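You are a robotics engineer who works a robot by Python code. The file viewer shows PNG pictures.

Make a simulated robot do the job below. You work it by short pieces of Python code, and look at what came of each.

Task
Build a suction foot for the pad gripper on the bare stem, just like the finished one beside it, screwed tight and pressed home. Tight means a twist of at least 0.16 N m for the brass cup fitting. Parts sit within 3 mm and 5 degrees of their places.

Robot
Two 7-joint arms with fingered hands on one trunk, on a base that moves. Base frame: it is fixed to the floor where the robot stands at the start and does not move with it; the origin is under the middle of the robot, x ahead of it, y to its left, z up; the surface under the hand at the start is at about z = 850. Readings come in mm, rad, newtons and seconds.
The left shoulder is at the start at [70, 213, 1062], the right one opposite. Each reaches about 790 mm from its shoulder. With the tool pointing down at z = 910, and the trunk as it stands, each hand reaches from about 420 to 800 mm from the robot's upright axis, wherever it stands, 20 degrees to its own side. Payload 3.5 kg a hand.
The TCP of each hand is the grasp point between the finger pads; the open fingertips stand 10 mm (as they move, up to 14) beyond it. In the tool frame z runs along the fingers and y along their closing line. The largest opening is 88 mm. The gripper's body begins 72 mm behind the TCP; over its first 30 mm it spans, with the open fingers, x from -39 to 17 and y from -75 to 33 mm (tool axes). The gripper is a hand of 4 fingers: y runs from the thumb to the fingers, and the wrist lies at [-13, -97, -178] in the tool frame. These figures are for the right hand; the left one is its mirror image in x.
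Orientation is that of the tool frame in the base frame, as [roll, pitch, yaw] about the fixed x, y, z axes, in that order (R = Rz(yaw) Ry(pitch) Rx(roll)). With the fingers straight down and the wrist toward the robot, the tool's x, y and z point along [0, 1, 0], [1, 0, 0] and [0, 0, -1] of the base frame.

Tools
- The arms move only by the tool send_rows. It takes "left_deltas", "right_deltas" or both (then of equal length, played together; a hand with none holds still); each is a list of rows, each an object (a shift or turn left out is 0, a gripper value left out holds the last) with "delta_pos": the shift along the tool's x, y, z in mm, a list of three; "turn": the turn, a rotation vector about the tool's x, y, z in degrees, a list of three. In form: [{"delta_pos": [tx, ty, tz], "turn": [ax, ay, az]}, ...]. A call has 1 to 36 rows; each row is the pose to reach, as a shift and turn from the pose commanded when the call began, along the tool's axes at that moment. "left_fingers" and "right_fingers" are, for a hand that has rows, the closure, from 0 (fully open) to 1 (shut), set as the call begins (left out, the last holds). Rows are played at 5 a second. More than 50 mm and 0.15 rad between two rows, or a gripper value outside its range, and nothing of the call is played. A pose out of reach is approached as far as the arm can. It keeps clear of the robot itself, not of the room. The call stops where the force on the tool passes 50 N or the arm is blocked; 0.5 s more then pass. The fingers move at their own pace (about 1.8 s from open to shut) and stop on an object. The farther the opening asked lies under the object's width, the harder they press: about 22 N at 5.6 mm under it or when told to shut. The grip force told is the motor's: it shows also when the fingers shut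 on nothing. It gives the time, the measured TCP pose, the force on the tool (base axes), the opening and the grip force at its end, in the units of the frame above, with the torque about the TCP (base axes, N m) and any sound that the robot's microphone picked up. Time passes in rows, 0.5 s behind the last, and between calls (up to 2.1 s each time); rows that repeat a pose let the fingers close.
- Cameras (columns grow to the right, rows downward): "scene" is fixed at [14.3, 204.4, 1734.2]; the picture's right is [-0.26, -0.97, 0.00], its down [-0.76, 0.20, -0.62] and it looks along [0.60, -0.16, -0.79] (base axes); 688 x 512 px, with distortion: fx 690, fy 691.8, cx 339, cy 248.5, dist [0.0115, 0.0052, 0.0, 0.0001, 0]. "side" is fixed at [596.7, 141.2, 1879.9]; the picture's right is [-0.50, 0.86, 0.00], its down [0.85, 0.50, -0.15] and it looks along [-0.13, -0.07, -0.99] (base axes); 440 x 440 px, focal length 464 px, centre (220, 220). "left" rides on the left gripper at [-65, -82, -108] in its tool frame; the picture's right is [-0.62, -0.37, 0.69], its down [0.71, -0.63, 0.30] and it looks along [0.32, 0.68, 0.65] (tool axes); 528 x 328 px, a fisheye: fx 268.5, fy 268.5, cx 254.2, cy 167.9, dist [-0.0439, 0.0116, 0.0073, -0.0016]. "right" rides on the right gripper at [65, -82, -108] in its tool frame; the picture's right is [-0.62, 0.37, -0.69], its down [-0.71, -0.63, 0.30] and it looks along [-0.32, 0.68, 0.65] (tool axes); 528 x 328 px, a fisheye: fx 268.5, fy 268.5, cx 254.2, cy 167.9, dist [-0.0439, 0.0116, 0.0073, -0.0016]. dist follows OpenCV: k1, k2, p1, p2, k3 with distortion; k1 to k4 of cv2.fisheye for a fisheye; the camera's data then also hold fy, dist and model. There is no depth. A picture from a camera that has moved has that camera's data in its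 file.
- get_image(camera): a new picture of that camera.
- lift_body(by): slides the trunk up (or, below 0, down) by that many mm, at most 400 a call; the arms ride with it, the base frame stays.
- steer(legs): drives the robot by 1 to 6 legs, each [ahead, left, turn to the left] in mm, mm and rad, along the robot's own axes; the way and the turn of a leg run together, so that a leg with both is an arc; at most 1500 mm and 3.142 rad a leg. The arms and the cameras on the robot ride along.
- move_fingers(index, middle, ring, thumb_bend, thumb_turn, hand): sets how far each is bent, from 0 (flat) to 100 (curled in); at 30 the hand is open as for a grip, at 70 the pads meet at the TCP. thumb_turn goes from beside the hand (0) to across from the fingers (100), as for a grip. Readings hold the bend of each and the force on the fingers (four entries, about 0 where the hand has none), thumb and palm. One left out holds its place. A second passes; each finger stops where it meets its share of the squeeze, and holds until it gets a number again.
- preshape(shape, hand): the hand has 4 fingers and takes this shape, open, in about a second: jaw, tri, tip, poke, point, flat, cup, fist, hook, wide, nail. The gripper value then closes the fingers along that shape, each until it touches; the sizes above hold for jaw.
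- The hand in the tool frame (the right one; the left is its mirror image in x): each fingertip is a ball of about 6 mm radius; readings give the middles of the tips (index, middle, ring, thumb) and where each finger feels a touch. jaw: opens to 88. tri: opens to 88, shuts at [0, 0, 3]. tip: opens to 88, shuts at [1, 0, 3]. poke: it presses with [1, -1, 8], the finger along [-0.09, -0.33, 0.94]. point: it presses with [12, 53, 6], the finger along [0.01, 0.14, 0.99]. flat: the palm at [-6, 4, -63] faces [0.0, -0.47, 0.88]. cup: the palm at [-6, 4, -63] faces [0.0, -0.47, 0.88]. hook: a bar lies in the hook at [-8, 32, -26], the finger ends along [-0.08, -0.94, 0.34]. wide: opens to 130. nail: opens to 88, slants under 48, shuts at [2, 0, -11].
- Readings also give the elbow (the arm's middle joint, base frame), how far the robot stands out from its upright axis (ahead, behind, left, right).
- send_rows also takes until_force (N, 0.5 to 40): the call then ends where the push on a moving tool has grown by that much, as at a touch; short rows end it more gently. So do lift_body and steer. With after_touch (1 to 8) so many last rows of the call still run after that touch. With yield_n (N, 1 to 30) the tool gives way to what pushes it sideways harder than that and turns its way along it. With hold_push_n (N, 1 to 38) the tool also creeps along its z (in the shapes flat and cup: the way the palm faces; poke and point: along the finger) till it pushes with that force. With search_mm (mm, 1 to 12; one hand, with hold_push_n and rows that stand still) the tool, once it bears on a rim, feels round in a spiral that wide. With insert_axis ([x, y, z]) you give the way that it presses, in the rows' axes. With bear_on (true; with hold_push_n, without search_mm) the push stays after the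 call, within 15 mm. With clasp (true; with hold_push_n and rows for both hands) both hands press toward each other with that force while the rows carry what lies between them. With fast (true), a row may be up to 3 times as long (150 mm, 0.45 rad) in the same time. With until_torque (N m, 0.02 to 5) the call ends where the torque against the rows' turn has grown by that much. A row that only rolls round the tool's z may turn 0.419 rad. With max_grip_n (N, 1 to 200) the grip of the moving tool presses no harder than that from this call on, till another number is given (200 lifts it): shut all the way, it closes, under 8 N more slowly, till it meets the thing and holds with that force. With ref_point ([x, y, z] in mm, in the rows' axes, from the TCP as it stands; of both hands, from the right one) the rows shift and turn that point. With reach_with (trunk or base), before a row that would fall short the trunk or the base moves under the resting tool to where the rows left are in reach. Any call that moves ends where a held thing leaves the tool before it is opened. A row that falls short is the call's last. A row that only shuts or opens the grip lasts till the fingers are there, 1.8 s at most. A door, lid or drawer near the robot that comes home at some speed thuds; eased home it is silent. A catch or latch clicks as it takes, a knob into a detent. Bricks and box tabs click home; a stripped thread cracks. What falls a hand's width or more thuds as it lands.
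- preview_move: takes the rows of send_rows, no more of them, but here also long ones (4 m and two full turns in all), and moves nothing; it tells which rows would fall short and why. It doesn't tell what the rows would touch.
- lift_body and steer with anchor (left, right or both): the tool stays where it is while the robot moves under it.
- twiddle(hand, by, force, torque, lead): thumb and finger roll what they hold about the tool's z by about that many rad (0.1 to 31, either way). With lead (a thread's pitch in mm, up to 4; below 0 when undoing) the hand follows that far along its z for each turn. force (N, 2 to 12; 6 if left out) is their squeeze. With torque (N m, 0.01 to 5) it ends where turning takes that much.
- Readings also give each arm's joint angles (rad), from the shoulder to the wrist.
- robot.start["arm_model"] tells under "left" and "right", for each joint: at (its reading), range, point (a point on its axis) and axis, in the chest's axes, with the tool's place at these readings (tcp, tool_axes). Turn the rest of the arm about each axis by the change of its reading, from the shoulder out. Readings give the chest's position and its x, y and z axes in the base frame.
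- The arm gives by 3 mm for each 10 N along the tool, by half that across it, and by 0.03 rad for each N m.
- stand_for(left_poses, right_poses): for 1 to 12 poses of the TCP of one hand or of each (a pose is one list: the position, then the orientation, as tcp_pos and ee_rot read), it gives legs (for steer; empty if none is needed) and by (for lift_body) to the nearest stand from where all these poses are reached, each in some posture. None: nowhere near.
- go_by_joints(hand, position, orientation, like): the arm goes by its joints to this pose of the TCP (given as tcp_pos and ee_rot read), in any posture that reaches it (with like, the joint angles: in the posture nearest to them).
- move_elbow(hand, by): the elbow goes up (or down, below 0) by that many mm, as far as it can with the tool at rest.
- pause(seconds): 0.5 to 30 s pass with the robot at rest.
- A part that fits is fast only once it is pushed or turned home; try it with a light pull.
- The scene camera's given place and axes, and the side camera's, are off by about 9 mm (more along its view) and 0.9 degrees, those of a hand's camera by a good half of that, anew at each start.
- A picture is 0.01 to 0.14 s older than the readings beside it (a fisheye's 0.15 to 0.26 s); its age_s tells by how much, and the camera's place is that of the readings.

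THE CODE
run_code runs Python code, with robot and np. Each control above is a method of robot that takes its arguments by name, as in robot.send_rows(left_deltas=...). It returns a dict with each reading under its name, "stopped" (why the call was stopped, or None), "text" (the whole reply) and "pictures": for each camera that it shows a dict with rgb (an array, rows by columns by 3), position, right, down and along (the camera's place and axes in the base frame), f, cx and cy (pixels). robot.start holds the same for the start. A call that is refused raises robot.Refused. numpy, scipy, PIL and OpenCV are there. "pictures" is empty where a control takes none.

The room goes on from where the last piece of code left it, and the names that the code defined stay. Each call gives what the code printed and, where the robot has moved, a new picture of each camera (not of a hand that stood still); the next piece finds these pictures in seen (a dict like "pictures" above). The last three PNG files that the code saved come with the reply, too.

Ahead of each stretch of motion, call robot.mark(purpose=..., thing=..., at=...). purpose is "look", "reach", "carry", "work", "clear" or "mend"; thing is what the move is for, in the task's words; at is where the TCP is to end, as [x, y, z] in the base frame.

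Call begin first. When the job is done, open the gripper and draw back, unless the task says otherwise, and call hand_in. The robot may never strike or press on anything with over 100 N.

Request:
begin()

```text
The code runs in /workdir/runs/start0.
t: 0.0
left_tcp_pos: [527.7, 191.7, 1163.6]
left_ee_rot: [-3.139, -0.001, 1.573]
left_contact_force: [0.4, -0.1, -0.2]
left_torque: [-0.02, -0.01, 0.02]
left_gripper_width: 87.5
left_grasp_force: 0.1
left_shape: jaw
left_bend: [30.0, 30.0, 30.0, 30.0, 97.0]
left_finger forces: [0.1, 0.0, 0.1, 0.0, 0.0, 0.0]
left_fingertips: [[-4.8, 48.9, 2.1], [9.5, 50.2, 3.1], [23.1, 50.3, -0.3], [0.4, -49.9, 0.6]]
left_joint angles: [2.841, 0.351, 0.693, 1.475, 0.991, -0.635, -0.52]
left_elbow: [176.1, 297.2, 1323.1]
right_tcp_pos: [514.3, -225.5, 1149.2]
right_ee_rot: [-3.139, 0.001, 1.57]
right_contact_force: [-0.5, -0.4, 0.4]
right_torque: [-0.01, 0.0, -0.03]
right_gripper_width: 87.5
right_grasp_force: 0.0
right_shape: jaw
right_bend: [30.0, 30.0, 30.0, 30.0, 97.0]
right_finger forces: [0.1, 0.0, 0.1, 0.1, 0.0, 0.1]
right_fingertips: [[4.5, 49.8, 1.7], [-7.9, 49.3, 3.7], [-23.6, 50.1, 0.1], [0.7, -49.4, 1.5]]
right_joint angles: [2.808, 0.52, 0.826, 1.55, 1.157, -0.511, -0.627]
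right_elbow: [176.6, -341.6, 1307.0]
trunk travel left (down, up): [-625.0, 215.0]
robot x, y, heading: [2.9, 5.0, 0.004]
stands out: [592.0, 265.0, 373.0, 420.0]
chest position: [2.5, 0.4, 1062.1]
chest axes: [[1.0, 0.0, -0.0027], [0.0, 1.0, 0.0002], [0.0027, -0.0002, 1.0]]
at 0 s; pictures: scene, right, left, side
```

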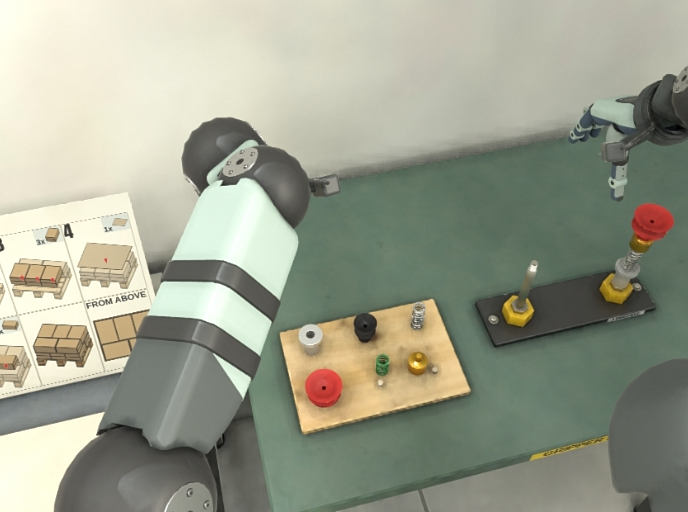

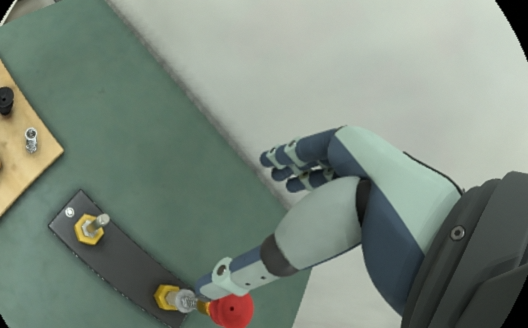

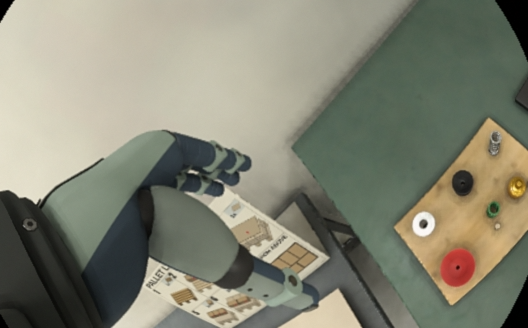

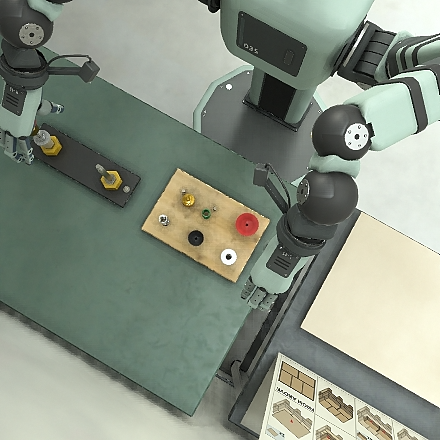

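```python
from PIL import Image
import cv2, json
print(robot.start.keys())
P=robot.start['pictures']
for k,v in P.items():
    print(k,{a:(b if a!='rgb' else b.shape) for a,b in v.items()})
def crop(p,box,s,name):
    im=Image.fromarray(p['rgb'] if isinstance(p,dict) else p).crop(box); im=im.resize((im.width*s,im.height*s),Image.BICUBIC); im.save(name); return im
crop(P['scene'],(270,280,480,440),5,'a.png')
crop(P['scene'],(470,190,688,360),5,'b.png')
crop(P['right'],(40,180,280,328),5,'c.png')
print(robot.start['arm_model'])
```

```text
dict_keys(['stopped', 'text', 't', 'left_tcp_pos', 'left_ee_rot', 'left_contact_force', 'left_torque', 'left_gripper_width', 'left_grasp_force', 'left_shape', 'left_bend', 'left_finger forces', 'left_fingertips', 'left_joint angles', 'left_elbow', 'right_tcp_pos', 'right_ee_rot', 'right_contact_force', 'right_torque', 'right_gripper_width', 'right_grasp_force', 'right_shape', 'right_bend', 'right_finger forces', 'right_fingertips', 'right_joint angles', 'right_elbow', 'trunk travel left (down, up)', 'robot x, y, heading', 'stands out', 'chest position', 'chest axes', 'pictures', 'arm_model'])
scene {'position': array([  14.3,  204.4, 1734.2]), 'right': array([-0.2588, -0.9659,  0.    ]), 'down': array([-0.7604,  0.2037, -0.6166]), 'along': array([ 0.5956, -0.1596, -0.7873]), 'f': 690.0, 'cx': 339.0, 'cy': 248.5, 'fy': 691.8, 'dist': array([0.0115, 0.0052, 0.    , 0.0001, 0.    ]), 'model': 'radial', 'age_s': 0.102, 'rgb': (512, 688, 3)}
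right {'position': array([ 433.7, -159.9, 1256. ]), 'right': array([ 0.3691, -0.6203,  0.692 ]), 'down': array([-0.6309, -0.714 , -0.3036]), 'along': array([ 0.6825, -0.3246, -0.655 ]), 'f': 268.5, 'cx': 254.2, 'cy': 167.9, 'fy': 268.5, 'dist': array([-0.0439,  0.0116,  0.0073, -0.0016]), 'model': 'fisheye', 'age_s': 0.178, 'rgb': (328, 528, 3)}
left {'position': array([ 447.3,  125.7, 1271.8]), 'right': array([-0.3704, -0.6194, -0.6921]), 'down': array([-0.6307,  0.7148, -0.3022]), 'along': array([ 0.6819,  0.3247, -0.6554]), 'f': 268.5, 'cx': 254.2, 'cy': 167.9, 'fy': 268.5, 'dist': array([-0.0439,  0.0116,  0.0073, -0.0016]), 'model': 'fisheye', 'age_s': 0.202, 'rgb': (328, 528, 3)}
side {'position': array([ 596.7,  141.2, 1879.9]), 'right': array([-0.5039,  0.8638,  0.    ]), 'down': array([ 0.8542,  0.4983, -0.1483]), 'along': array([-0.1281, -0.0747, -0.9889]), 'f': 463.9, 'cx': 220.0, 'cy': 220.0, 'age_s': 0.114, 'rgb': (440, 440, 3)}
{'left': {'at': [2.8414, 0.35133, 0.69359, 1.4748, 0.991, -0.63478, -0.52011], 'range': [[-1.15192, 2.96706], [-0.40143, 2.56563], [-2.56563, 2.56563], [0.03491, 2.51327], [-1.46608, 1.46608], [-2.00713, 2.00713], [-3.00197, 3.00197]], 'point': [[67.2, 145.6, 0.3], [67.2, 213.1, 0.3], [91.5, 243.6, 79.8], [171.5, 297.4, 264.7], [359.5, 183.9, 306.4], [424.3, 205.2, 282.5], [457.6, 205.2, 238.8]], 'axis': [[0.0, -1.0, 0.0002], [-0.9561, 0.0001, 0.2931], [-0.2752, -0.3444, -0.8976], [0.5336, 0.7219, -0.4406], [0.1973, 0.4003, 0.8949], [0.3957, -0.8677, 0.3009], [-0.6052, 0.0001, 0.7961]], 'slides': [False, False, False, False, False, False, False], 'tcp': [522.0, 192.6, 105.1], 'tool_axes': [[-0.0001, 1.0, -0.0002], [1.0, 0.0001, 0.0042], [0.0042, -0.0002, -1.0]]}, 'right': {'at': [2.80736, 0.52081, 0.82467, 1.54985, 1.15646, -0.51173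, -0.6257], 'range': [[-1.15192, 2.96706], [-0.40143, 2.56563], [-2.56563, 2.56563], [0.03491, 2.51327], [-1.46608, 1.46608], [-2.00713, 2.00713], [-3.00197, 3.00197]], 'point': [[67.2, -145.2, 0.4], [67.2, -212.7, 0.4], [92.2, -256.7, 73.0], [172.5, -341.0, 246.0], [350.1, -217.0, 301.1], [411.1, -237.7, 268.2], [444.3, -237.7, 224.4]], 'axis': [[0.0, -1.0, 0.0002], [0.9455, -0.0001, -0.3255], [0.2824, -0.4974, 0.8203], [-0.5844, 0.5889, 0.5582], [-0.2663, 0.5106, -0.8175], [-0.4663, -0.8105, -0.3544], [0.6051, -0.0001, -0.7961]], 'slides': [False, False, False, False, False, False, False], 'tcp': [508.7, -225.1, 90.8], 'tool_axes': [[0.0001, 1.0, -0.0001], [1.0, -0.0001, 0.0042], [0.0042, -0.0001, -1.0]]}}
at 0 s; pictures: a.png, b.png, c.png
```

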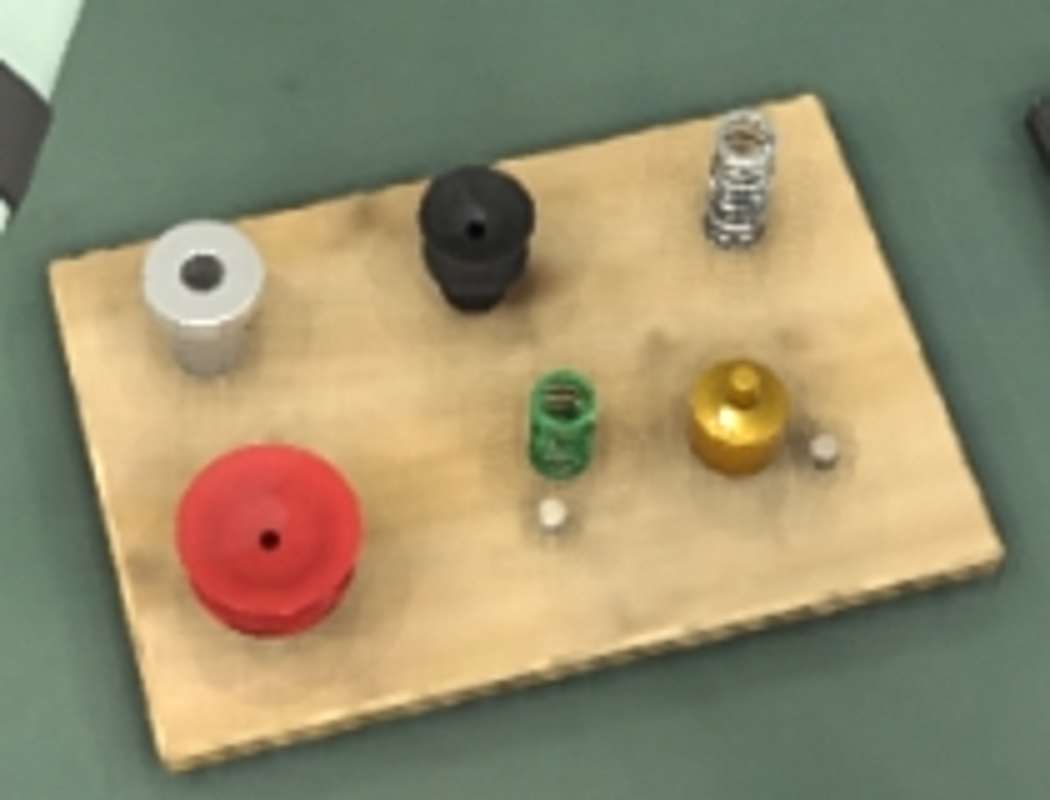

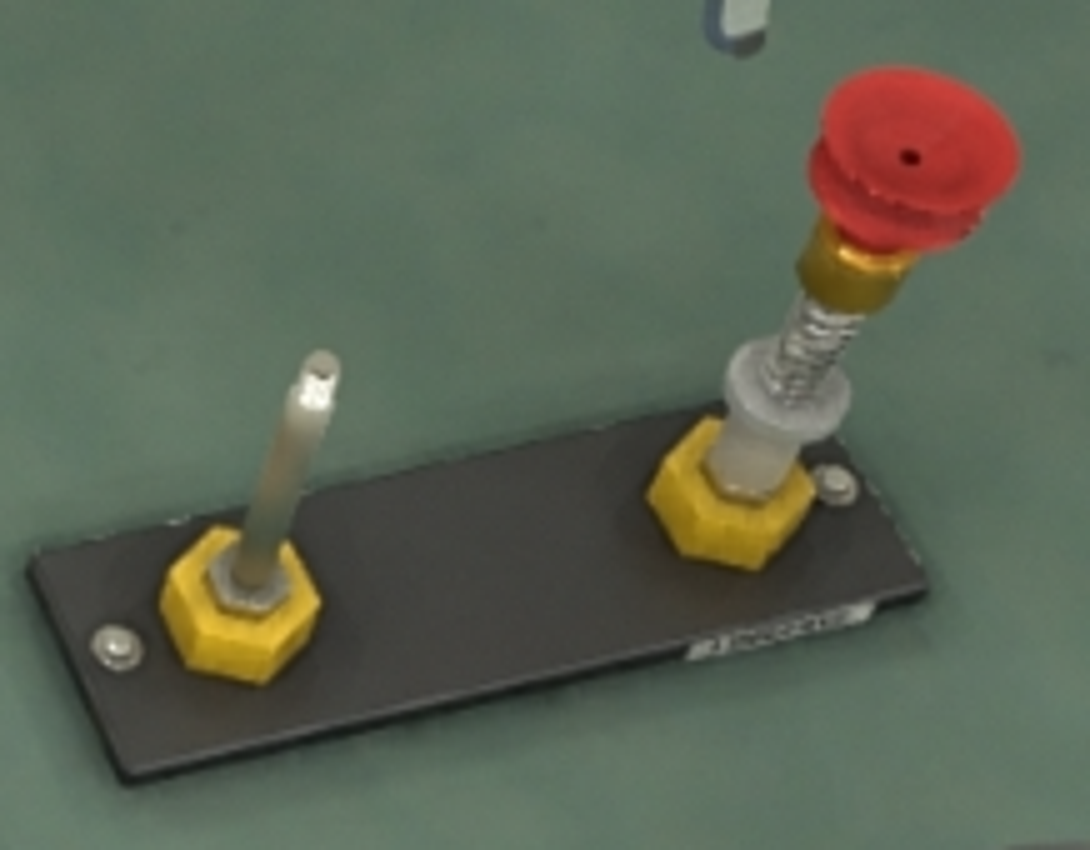

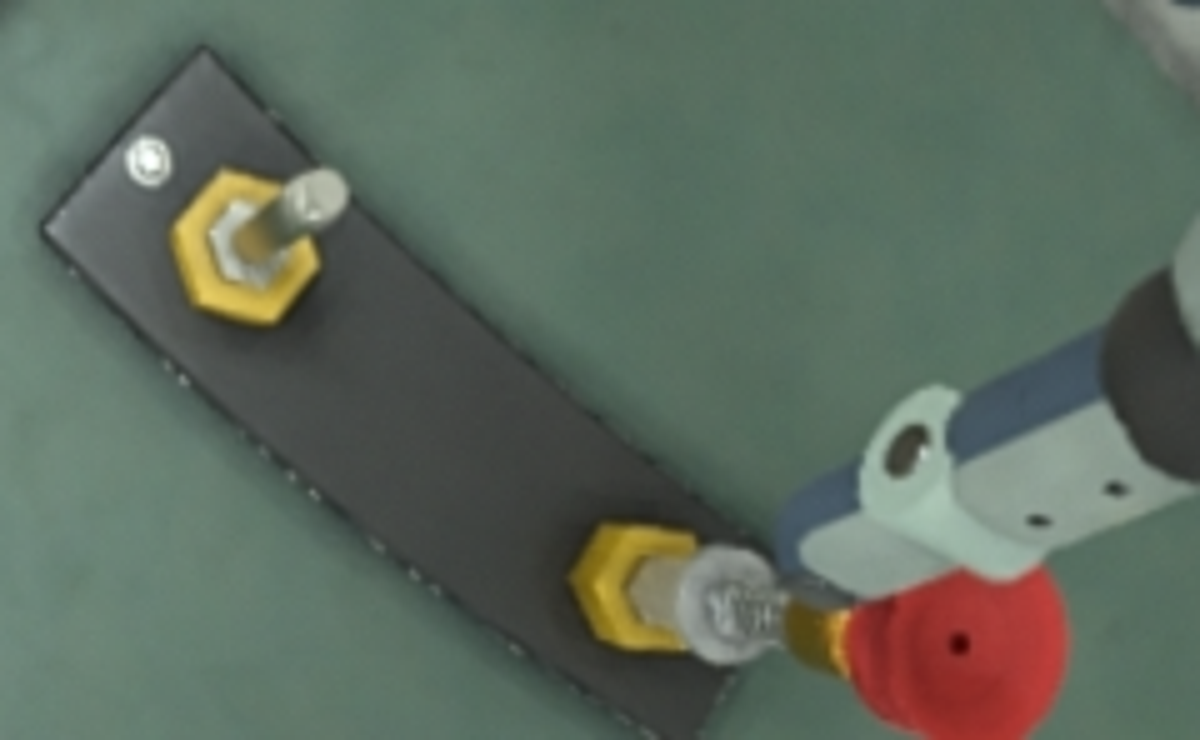

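```python
crop(P['left'],(385,105,528,315),5,'a.png')
crop(P['side'],(130,160,280,290),7,'b.png')
crop(P['side'],(0,100,150,220),7,'c.png')
```

```text
at 0 s; pictures: a.png, b.png, c.png
```

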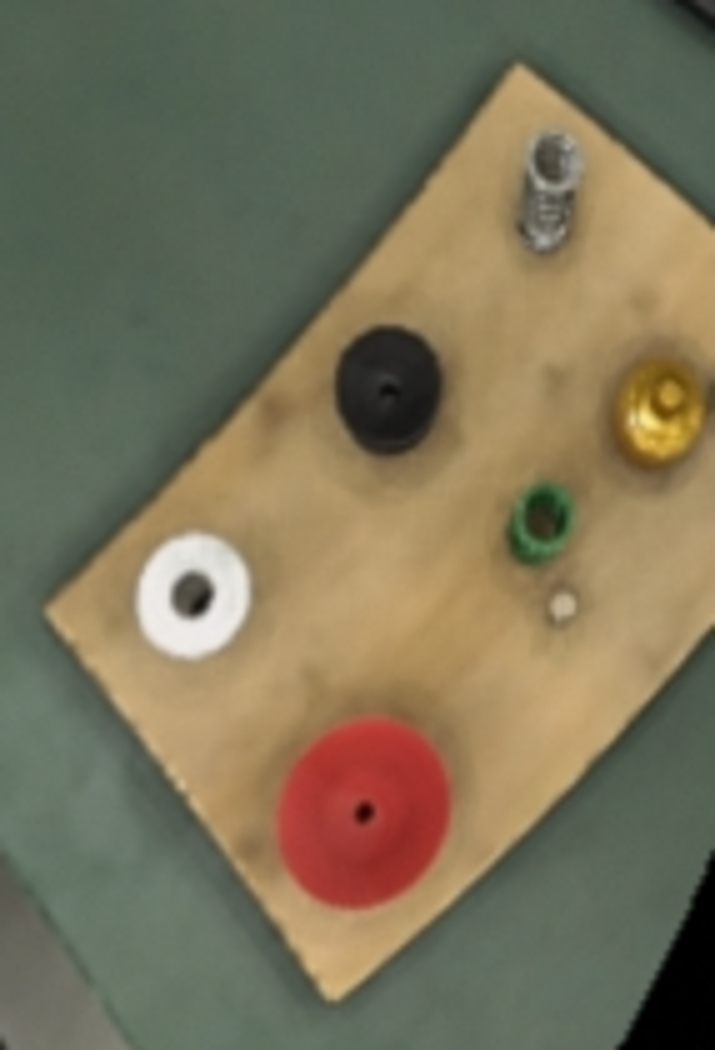

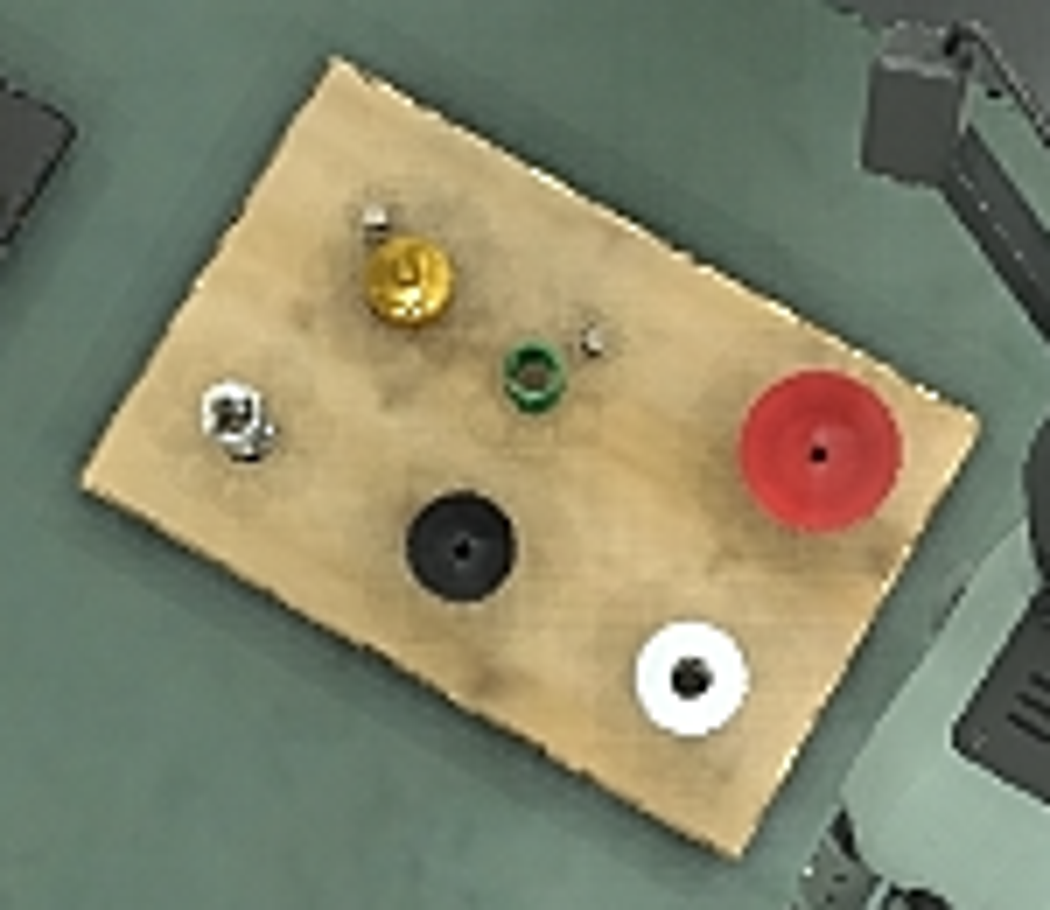

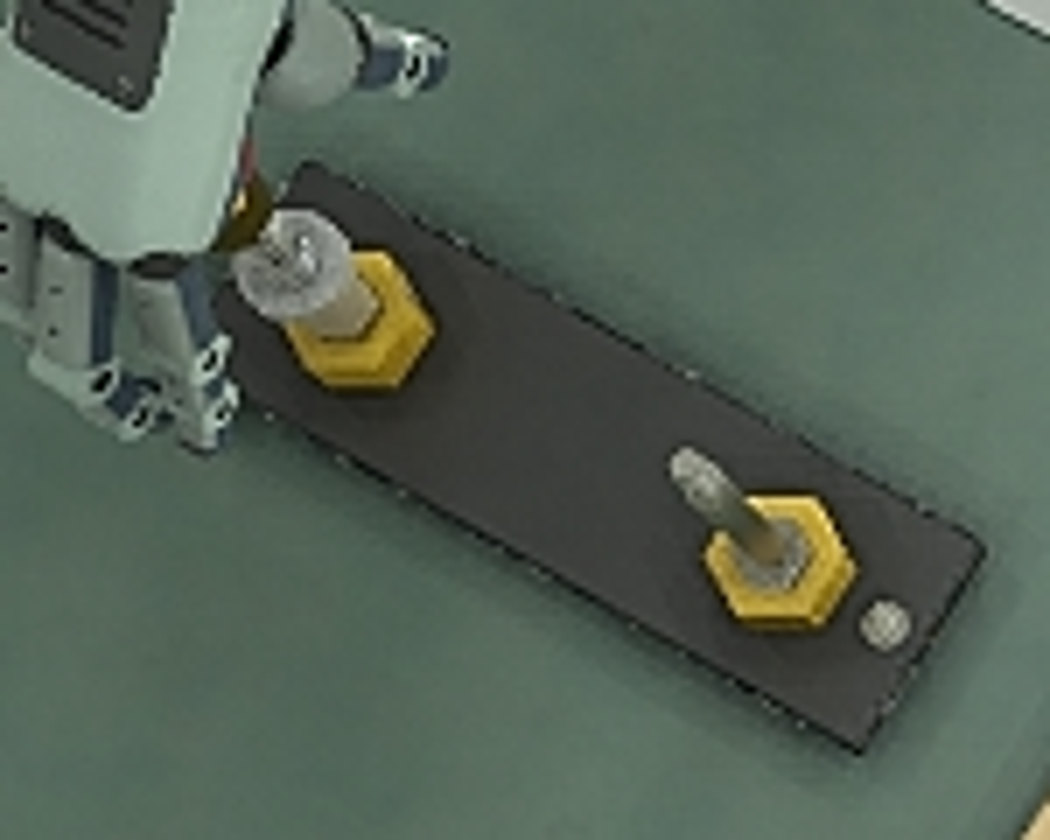

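```python
from scipy.spatial.transform import Rotation as Rot
from scipy.optimize import least_squares
def grab(cam,n=6):
    ps=[]
    for i in range(n):
        r=robot.get_image(camera=cam)
        ps.append(r['pictures'][cam])
    p=dict(ps[-1]); p['rgb']=np.clip(np.mean([q['rgb'].astype(float) for q in ps],0)+.5,0,255).astype(np.uint8)
    return p
r=robot.get_image(camera='scene'); print(r['text'][:300]); print(r.keys())
```

```text
taken
dict_keys(['stopped', 'text', 'taken', 'pictures'])
at 0 s; pictures: none, as the robot has not moved
```

```python
S0={c:grab(c,8) for c in ['scene','side','left','right']}
def proj(p,X):
    X=np.atleast_2d(np.array(X,float)); d=X-p['position']
    x=d@p['right']; y=d@p['down']; z=d@p['along']
    m=p.get('model')
    f=p['f']; fy=p.get('fy',f)
    if m=='fisheye':
        r=np.hypot(x,y); th=np.arctan2(r,z); k=p['dist']
        td=th*(1+k[0]*th**2+k[1]*th**4+k[2]*th**6+k[3]*th**8)
        s=td/np.maximum(r,1e-9); u=x*s; v=y*s
    else:
        u=x/z; v=y/z
        if m=='radial':
            k1,k2,p1,p2,k3=p['dist']; r2=u*u+v*v; c=1+k1*r2+k2*r2**2+k3*r2**3
            u,v=u*c+2*p1*u*v+p2*(r2+2*u*u), v*c+p1*(r2+2*v*v)+2*p2*u*v
    return np.stack([f*u+p['cx'],fy*v+p['cy']],1)
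def ray(p,uv):
    f=p['f']; fy=p.get('fy',f); u=(uv[0]-p['cx'])/f; v=(uv[1]-p['cy'])/fy; m=p.get('model')
    if m=='fisheye':
        td=np.hypot(u,v); th=td; k=p['dist']
        for i in range(30): th=td/(1+k[0]*th**2+k[1]*th**4+k[2]*th**6+k[3]*th**8)
        d=np.array([u/td*np.sin(th),v/td*np.sin(th),np.cos(th)])
    else:
        if m=='radial':
            K=np.array([[f,0,p['cx']],[0,fy,p['cy']],[0,0,1]])
            u,v=cv2.undistortPoints(np.array([[uv]],float),K,np.array(p['dist']))[0,0]
        d=np.array([u,v,1.])
    d=d[0]*p['right']+d[1]*p['down']+d[2]*p['along']
    return d/np.linalg.norm(d)
def onz(p,uv,z):
    d=ray(p,uv); return p['position']+d*(z-p['position'][2])/d[2]
def tri(obs):
    A=np.zeros((3,3)); b=np.zeros(3)
    for p,uv in obs:
        d=ray(p,uv); M=np.eye(3)-np.outer(d,d); A+=M; b+=M@p['position']
    X=np.linalg.solve(A,b)
    return X,[np.round(proj(p,X)[0]-uv,1) for p,uv in obs]
from PIL import ImageDraw
def zoom(p,box,s,name=None,pts=None,grid=10,gamma=1):
    a=p['rgb']
    if gamma!=1: a=(255*(a/255.)**gamma).astype(np.uint8)
    im=Image.fromarray(a).crop(box); im=im.resize((im.width*s,im.height*s),Image.BICUBIC)
    d=ImageDraw.Draw(im)
    if grid:
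        for x in range((box[0]+grid-1)//grid*grid,box[2],grid):
            X=(x-box[0]+.5)*s; d.line([X,0,X,8],fill='yellow'); d.text((X+2,8),str(x),fill='yellow')
        for y in range((box[1]+grid-1)//grid*grid,box[3],grid):
            Y=(y-box[1]+.5)*s; d.line([0,Y,8,Y],fill='yellow'); d.text((10,Y-4),str(y),fill='yellow')
    if pts is not None:
        for u,v in pts:
            X=(u-box[0]+.5)*s; Y=(v-box[1]+.5)*s; d.ellipse([X-1.5,Y-1.5,X+1.5,Y+1.5],fill='magenta')
    if name: im.save(name)
    return im
zoom(S0['scene'],(590,195,688,315),9,'a.png')
zoom(S0['scene'],(360,295,460,395),10,'b.png')
zoom(S0['scene'],(470,250,570,350),10,'c.png')
```

```text
at 0 s; pictures: a.png, b.png, c.png
```

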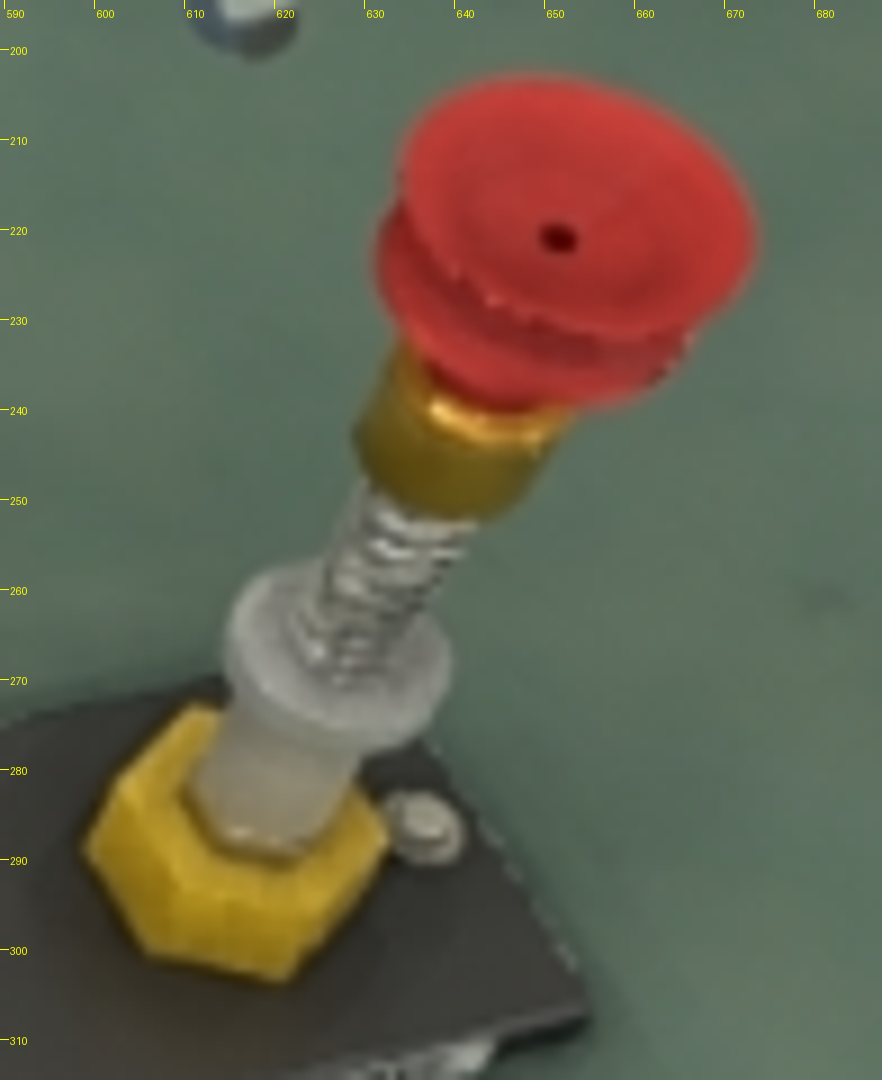

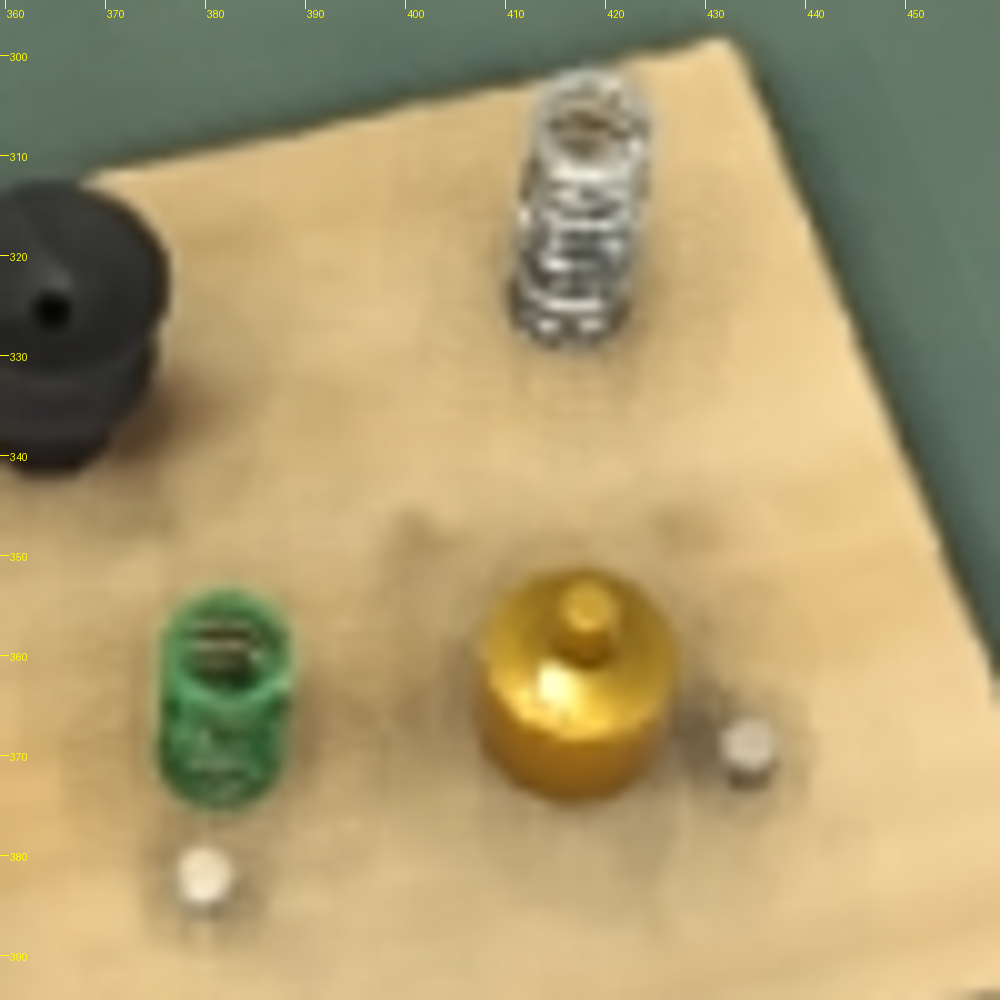

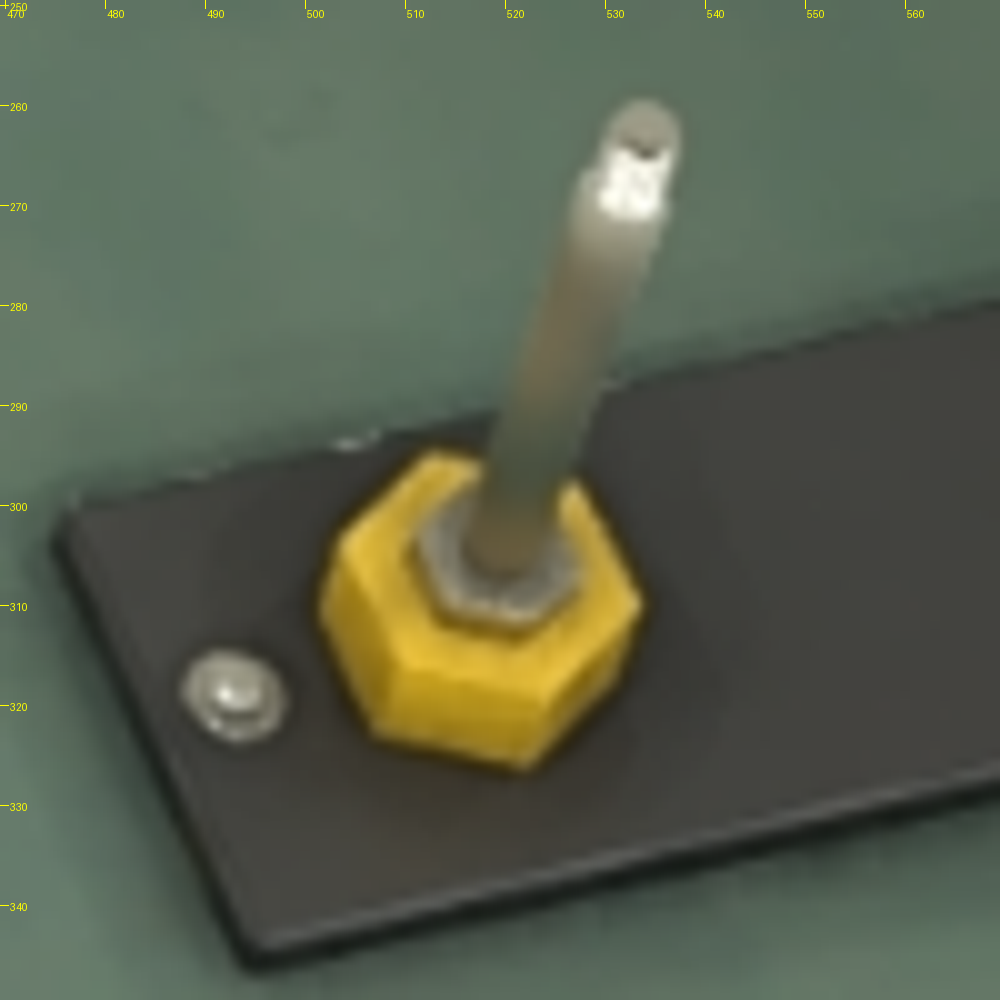

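```python
zoom(S0['scene'],(275,295,395,440),7,'a.png')
zoom(S0['right'],(0,50,130,260),5,'b.png')
zoom(S0['right'],(140,260,270,328),9,'c.png')
```

```text
at 0 s; pictures: a.png, b.png, c.png
```

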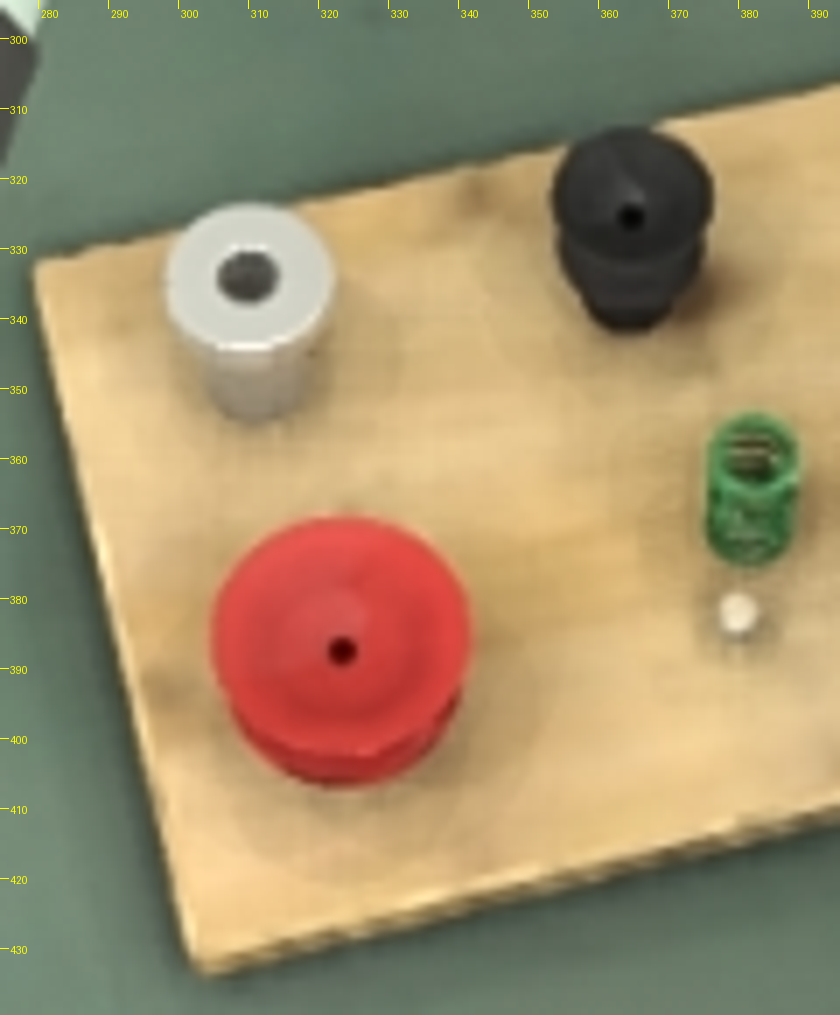

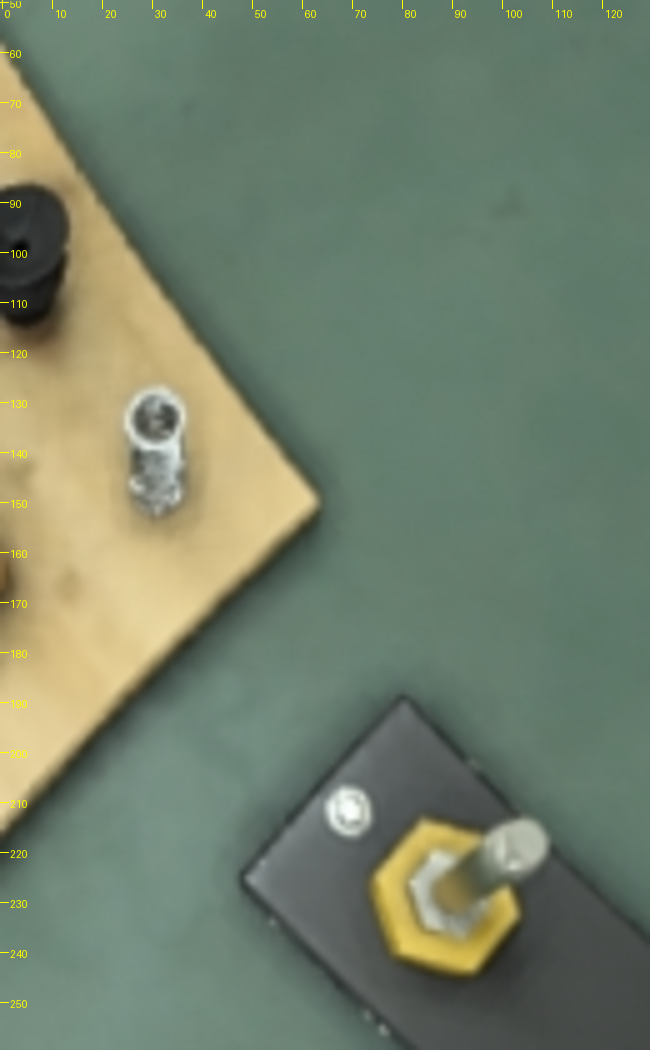

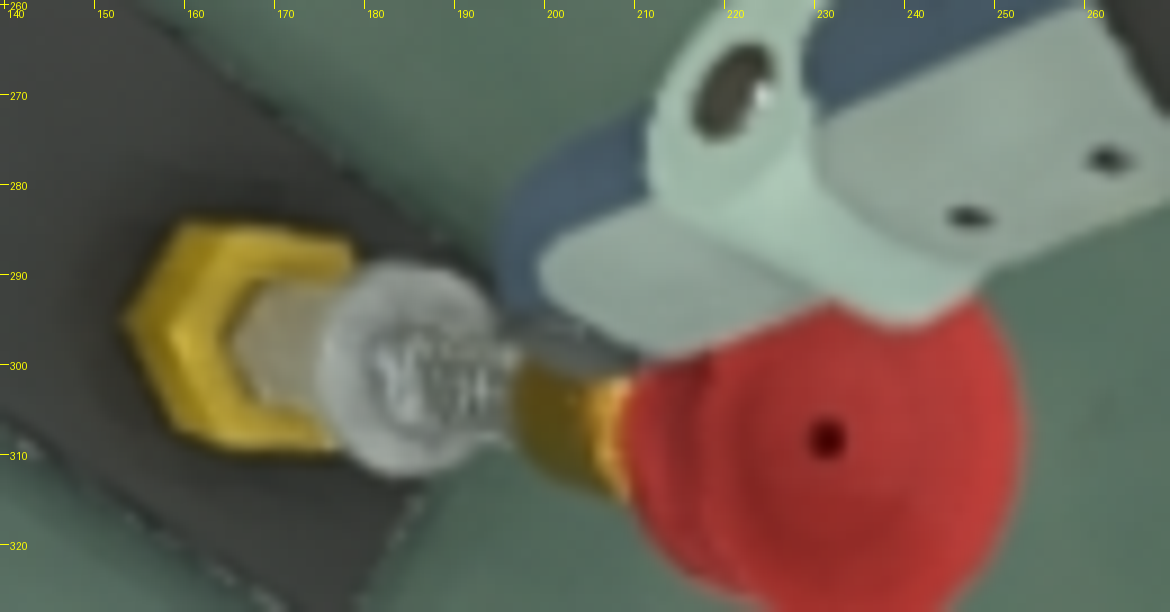

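```python
def px(box,s,X,Y): return np.array([box[0]+X/s-.5, box[1]+Y/s-.5])
sa=lambda X,Y:px((275,295),7,X,Y); sb=lambda X,Y:px((360,295),10,X,Y); sc_=lambda X,Y:px((470,250),10,X,Y); sd=lambda X,Y:px((590,195),9,X,Y)
s5=lambda X,Y:px((270,280),5,X,Y); s6=lambda X,Y:px((470,190),5,X,Y)
L=lambda X,Y:px((385,105),5,X,Y)
Sd=lambda X,Y:px((130,160),7,X,Y); Se=lambda X,Y:px((0,100),7,X,Y)
Ra=lambda X,Y:px((0,50),5,X,Y); Rb=lambda X,Y:px((140,260),9,X,Y)
obs={
'sleeve_top':{'scene':sa(249,277),'left':L(193,595),'side':Sd(691,678)},
'red_hole':{'scene':sa(342,651),'left':L(364,812),'side':Sd(819,453)},
'black_hole':{'scene':sa(631,216),'left':L(388,391),'side':Sd(462,549),'right':Ra(20,247)},
'spring_top':{'scene':sb(590,125),'left':L(553,160),'side':Sd(232,412),'right':Ra(155,418)},
'green_top':{'scene':sb(227,647),'left':L(545,512),'side':Sd(533,374)},
'barb_top':{'scene':sb(589,606),'left':L(671,394),'side':Sd(404,272)},
'peg1':{'scene':sb(205,874),'left':L(562,605),'side':Sd(592,339)},
'peg2':{'scene':sb(749,743),'side':Sd(375,216)},
'tray_fl':{'scene':sa(33,264),'left':L(45,608),'side':Sd(739,859)},
'tray_fr':{'scene':sb(730,36),'left':L(518,62),'side':Sd(81,482),'right':Ra(322,502)},
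'tray_nl':{'scene':sa(197,966),'left':L(333,1003),'side':Sd(981,420)},
'tray_nr':{'scene':s5(1004,549),'side':Sd(334,56)},
'stem_top':{'scene':sc_(645,128),'side':Se(688,466),'right':Ra(523,842)},
'screwL':{'scene':sc_(235,692),'side':Se(885,624),'right':Ra(349,810)},
'plate_fl':{'scene':sc_(60,512),'side':Se(862,750),'right':Ra(404,695)},
'plate_nl':{'scene':sc_(255,950),'side':Se(986,546),'right':Ra(241,879)},
'model_hole':{'scene':sd(558,238),'right':Rb(827,440)},
'model_flange':{'scene':sd(339,648),'right':Rb(417,369),'side':Se(293,262)},
}
for k,o in obs.items():
    X,e=tri([(S0[c],uv) for c,uv in o.items()]); print(k,X.round(1),e)
def adj(p,d):
    q=dict(p); R=Rot.from_rotvec(d[3:]).as_matrix()
    q['position']=p['position']+d[:3]
    for a in ['right','down','along']: q[a]=R@p[a]
    return q
cams=['scene','side','left','right']; keys=list(obs)
sig={'scene':(6,.009),'side':(6,.009),'left':(3,.005),'right':(3,.005)}
def res(v):
    D=v[:24].reshape(4,6); X=v[24:].reshape(-1,3); out=[]
    C={c:adj(S0[c],D[i]) for i,c in enumerate(cams)}
    for i,c in enumerate(cams): out+=list(D[i,:3]/sig[c][0])+list(D[i,3:]/sig[c][1])
    for j,k in enumerate(keys):
        for c,uv in obs[k].items(): out+=list((proj(C[c],X[j])[0]-uv)/.35)
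    z=[X[keys.index(k)][2] for k in ['tray_fl','tray_fr','tray_nl','tray_nr']]
    out+=list((np.array(z)-np.mean(z))/.5)
    return np.array(out)
v0=np.r_[np.zeros(24),np.concatenate([tri([(S0[c],uv) for c,uv in obs[k].items()])[0] for k in keys])]
s=least_squares(res,v0,x_scale='jac'); D=s.x[:24].reshape(4,6); XX=dict(zip(keys,s.x[24:].reshape(-1,3)))
print(D.round(4), np.sqrt(np.mean(s.fun**2)))
C0={c:adj(S0[c],D[i]) for i,c in enumerate(cams)}
for k in keys: print(k,XX[k].round(1),[np.round(proj(C0[c],XX[k])[0]-uv,1) for c,uv in obs[k].items()])
```

```text
sleeve_top [523.9 122.8 879.4] [array([-8.1,  0.4]), array([ 6.3, -6.8]), array([ 1.4, -0.6])]
red_hole [441.3 123.  871.4] [array([-7.6,  0.5]), array([ 6.4, -7.4]), array([ 2. , -0.7])]
black_hole [522.6  44.1 883.1] [array([-9.6, -3.6]), array([ 3.8, -6.3]), array([ 3. , -1.2]), array([0. , 5.9])]
spring_top [523.1 -36.5 897.3] [array([-9.8, -3.1]), array([ 2.5, -5.7]), array([ 3., -1.]), array([1.3, 7.7])]
green_top [465.   29.3 858.2] [array([-6.4,  2.8]), array([ 3.6, -6.9]), array([ 0.8, -0.4])]
barb_top [457.3 -24.  856.4] [array([-5.6,  3.6]), array([ 2.4, -6.8]), array([ 0.5, -0.4])]
peg1 [442.   38.8 837.4] [array([-6.6,  2.6]), array([ 4.1, -7.4]), array([ 1.3, -0.4])]
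peg2 [443.9 -49.9 836.3] [array([-2.9,  0.5]), array([-1.4, -1.2])]
tray_fl [562.5 163.2 843.3] [array([-8.3, -0.7]), array([ 6.1, -5.5]), array([ 1.3, -1.1])]
tray_fr [563.3 -76.9 846. ] [array([-10. ,  -2.5]), array([ 1.6, -4.8]), array([ 2.6, -1.2]), array([1.6, 7.1])]
tray_nl [399.8 163.2 842.4] [array([-7.8, -0.7]), array([ 6.9, -6.9]), array([ 2.6, -1. ])]
tray_nr [403.1 -90.7 829.2] [array([-2.8,  0.5]), array([-1.3, -1.2])]
stem_top [ 503.4 -190.6  978.3] [array([-9.5, -3.8]), array([ 2.5, -1.7]), array([ 6.4, 10.7])]
screwL [ 502.8 -153.3  854.1] [array([-8.7, -4.8]), array([ 2.4, -1.8]), array([4.1, 8.3])]
plate_fl [ 541.4 -140.8  851.2] [array([-8.7, -4.5]), array([ 1.6, -2.3]), array([3.1, 7.4])]
plate_nl [ 464.  -141.5  846.9] [array([-8.9, -4.7]), array([ 2. , -1.7]), array([3.8, 8.3])]
model_hole [ 524.5 -392.9  965. ] [array([-6.2,  3.2]), array([5.9, 3. ])]
model_flange [ 508.1 -367.5  891.1] [array([-8.3,  0.4]), array([5.1, 6.8]), array([0.4, 0.6])]
[[ 3.8270e+00  5.7418e+00  1.4253e+00  1.1200e-02 -4.9000e-03  1.0900e-02]
 [-3.5573e+00  3.8676e+00 -3.0680e-01  8.1000e-03 -1.0000e-04 -8.3000e-03]
 [ 2.2547e+00 -1.5462e+00 -1.2375e+00 -1.9000e-03 -2.7000e-03  3.4000e-03]
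 [-2.3220e+00 -8.5610e-01  9.5770e-01  2.2000e-03  4.2000e-03 -9.0000e-04]] 0.4655974839908056
sleeve_top [523.9 133.5 893.3] [array([-0.1,  0. ]), array([ 0. , -0.1]), array([ 0. , -0.1])]
red_hole [443.3 133.6 883.8] [array([ 0.1, -0. ]), array([-0.,  0.]), array([0.1, 0.1])]
black_hole [524.   52.9 883.4] [array([ 0. , -0.1]), array([0.1, 0. ]), array([0.1, 0.1]), array([0., 0.])]
spring_top [523.9 -27.4 900.3] [array([ 0. , -0.1]), array([0.1, 0.1]), array([0.1, 0.2]), array([0., 0.])]
green_top [465.4  43.7 882.1] [array([ 0.2, -0.1]), array([-0.3,  0.1]), array([-0.1, -0.2])]
barb_top [457.6  -6.4 884. ] [array([0. , 0.1]), array([-0.1, -0.2]), array([ 0.2, -0.1])]
peg1 [443.4  52.8 859.8] [array([0., 0.]), array([-0. , -0.1]), array([0.2, 0. ])]
peg2 [443.6 -27.6 859.7] [array([ 0., -0.]), array([0., 0.])]
tray_fl [563.6 173.5 851.6] [array([-0.1,  0.2]), array([-0. ,  0.1]), array([-0.4,  0.1])]
tray_fr [563.4 -67.2 851.3] [array([-0.,  0.]), array([-0.1, -0.1]), array([-0.2, -0.2]), array([-0.1, -0.2])]
tray_nl [402.5 173.4 851.2] [array([-0. , -0.3]), array([0.1, 0. ]), array([ 0.3, -0.1])]
tray_nr [404.1 -67.6 851.6] [array([0. , 0.2]), array([-0.2,  0.3])]
stem_top [ 502.9 -178.6  982. ] [array([-0. ,  0.1]), array([ 0.2, -0.2]), array([ 0.2, -0.1])]
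screwL [ 503.1 -141.2  855.1] [array([-0.1, -0.1]), array([0.4, 0. ]), array([0.2, 0.2])]
plate_fl [ 542.3 -129.3  850.5] [array([-0.1,  0.2]), array([-0.5, -0.2]), array([-0.1, -0.2])]
plate_nl [ 464.5 -129.5  848.2] [array([-0.2, -0. ]), array([-0.2, -0.1]), array([-0. ,  0.1])]
model_hole [ 503.4 -341.1 1018.8] [array([-0.,  0.]), array([0., 0.])]
model_flange [ 503.  -340.4  917.2] [array([ 0.2, -0.1]), array([-0.1,  0.1]), array([0.1, 0.3])]
at 0 s; pictures: none, as the robot has not moved
```

```python
def circ(c,r,n=60,R=None):
    t=np.linspace(0,2*np.pi,n); Pn=np.stack([r*np.cos(t),r*np.sin(t),0*t],1)
    if R is not None: Pn=Pn@R.T
    return np.array(c,float)+Pn
def over(p,box,s,circles,name=None,gamma=1,grid=10,pts=None):
    im=zoom(p,box,s,None,grid=grid,gamma=gamma,pts=pts); d=ImageDraw.Draw(im)
    for cc in circles:
        uv=proj(p,circ(*cc) if isinstance(cc,tuple) else cc)
        for u,v in uv:
            X=(u-box[0]+.5)*s; Y=(v-box[1]+.5)*s; d.ellipse([X-.8,Y-.8,X+.8,Y+.8],fill='cyan')
    if name: im.save(name)
    return im
def at(k,z): return [XX[k][0],XX[k][1],z]
zt=851.4
cs=[(at('sleeve_top',893.3),16.3),(at('sleeve_top',893.3),6.3),(at('sleeve_top',887.3),16.3),(at('sleeve_top',zt),11),
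(at('red_hole',889),24.5),(at('red_hole',873),22.5),(at('red_hole',zt),11),
(at('spring_top',900.3),8.5),(at('spring_top',zt),8.5),
(at('barb_top',884),3.5),(at('barb_top',872),13),(at('barb_top',zt),13),(at('black_hole',888),16),(at('black_hole',zt),10)]
over(C0['scene'],(290,295,440,415),8,cs,'a.png')
m=lambda z:[503.1,-340.7,z]; b=lambda z:[502.9,-178.6,z]
cs=[(m(917.2),16.3),(m(911.2),16.3),(m(875),11),(m(966),13),(m(986),13),(m(1024),24.5),(m(1008),22.5)]
over(C0['scene'],(590,195,688,315),9,cs,'b.png')
cs=[(b(982),5),(b(970),6),(b(875),6),(b(875),12)]
over(C0['scene'],(490,250,560,330),12,cs,'c.png')
```

```text
at 0 s; pictures: a.png, b.png, c.png
```

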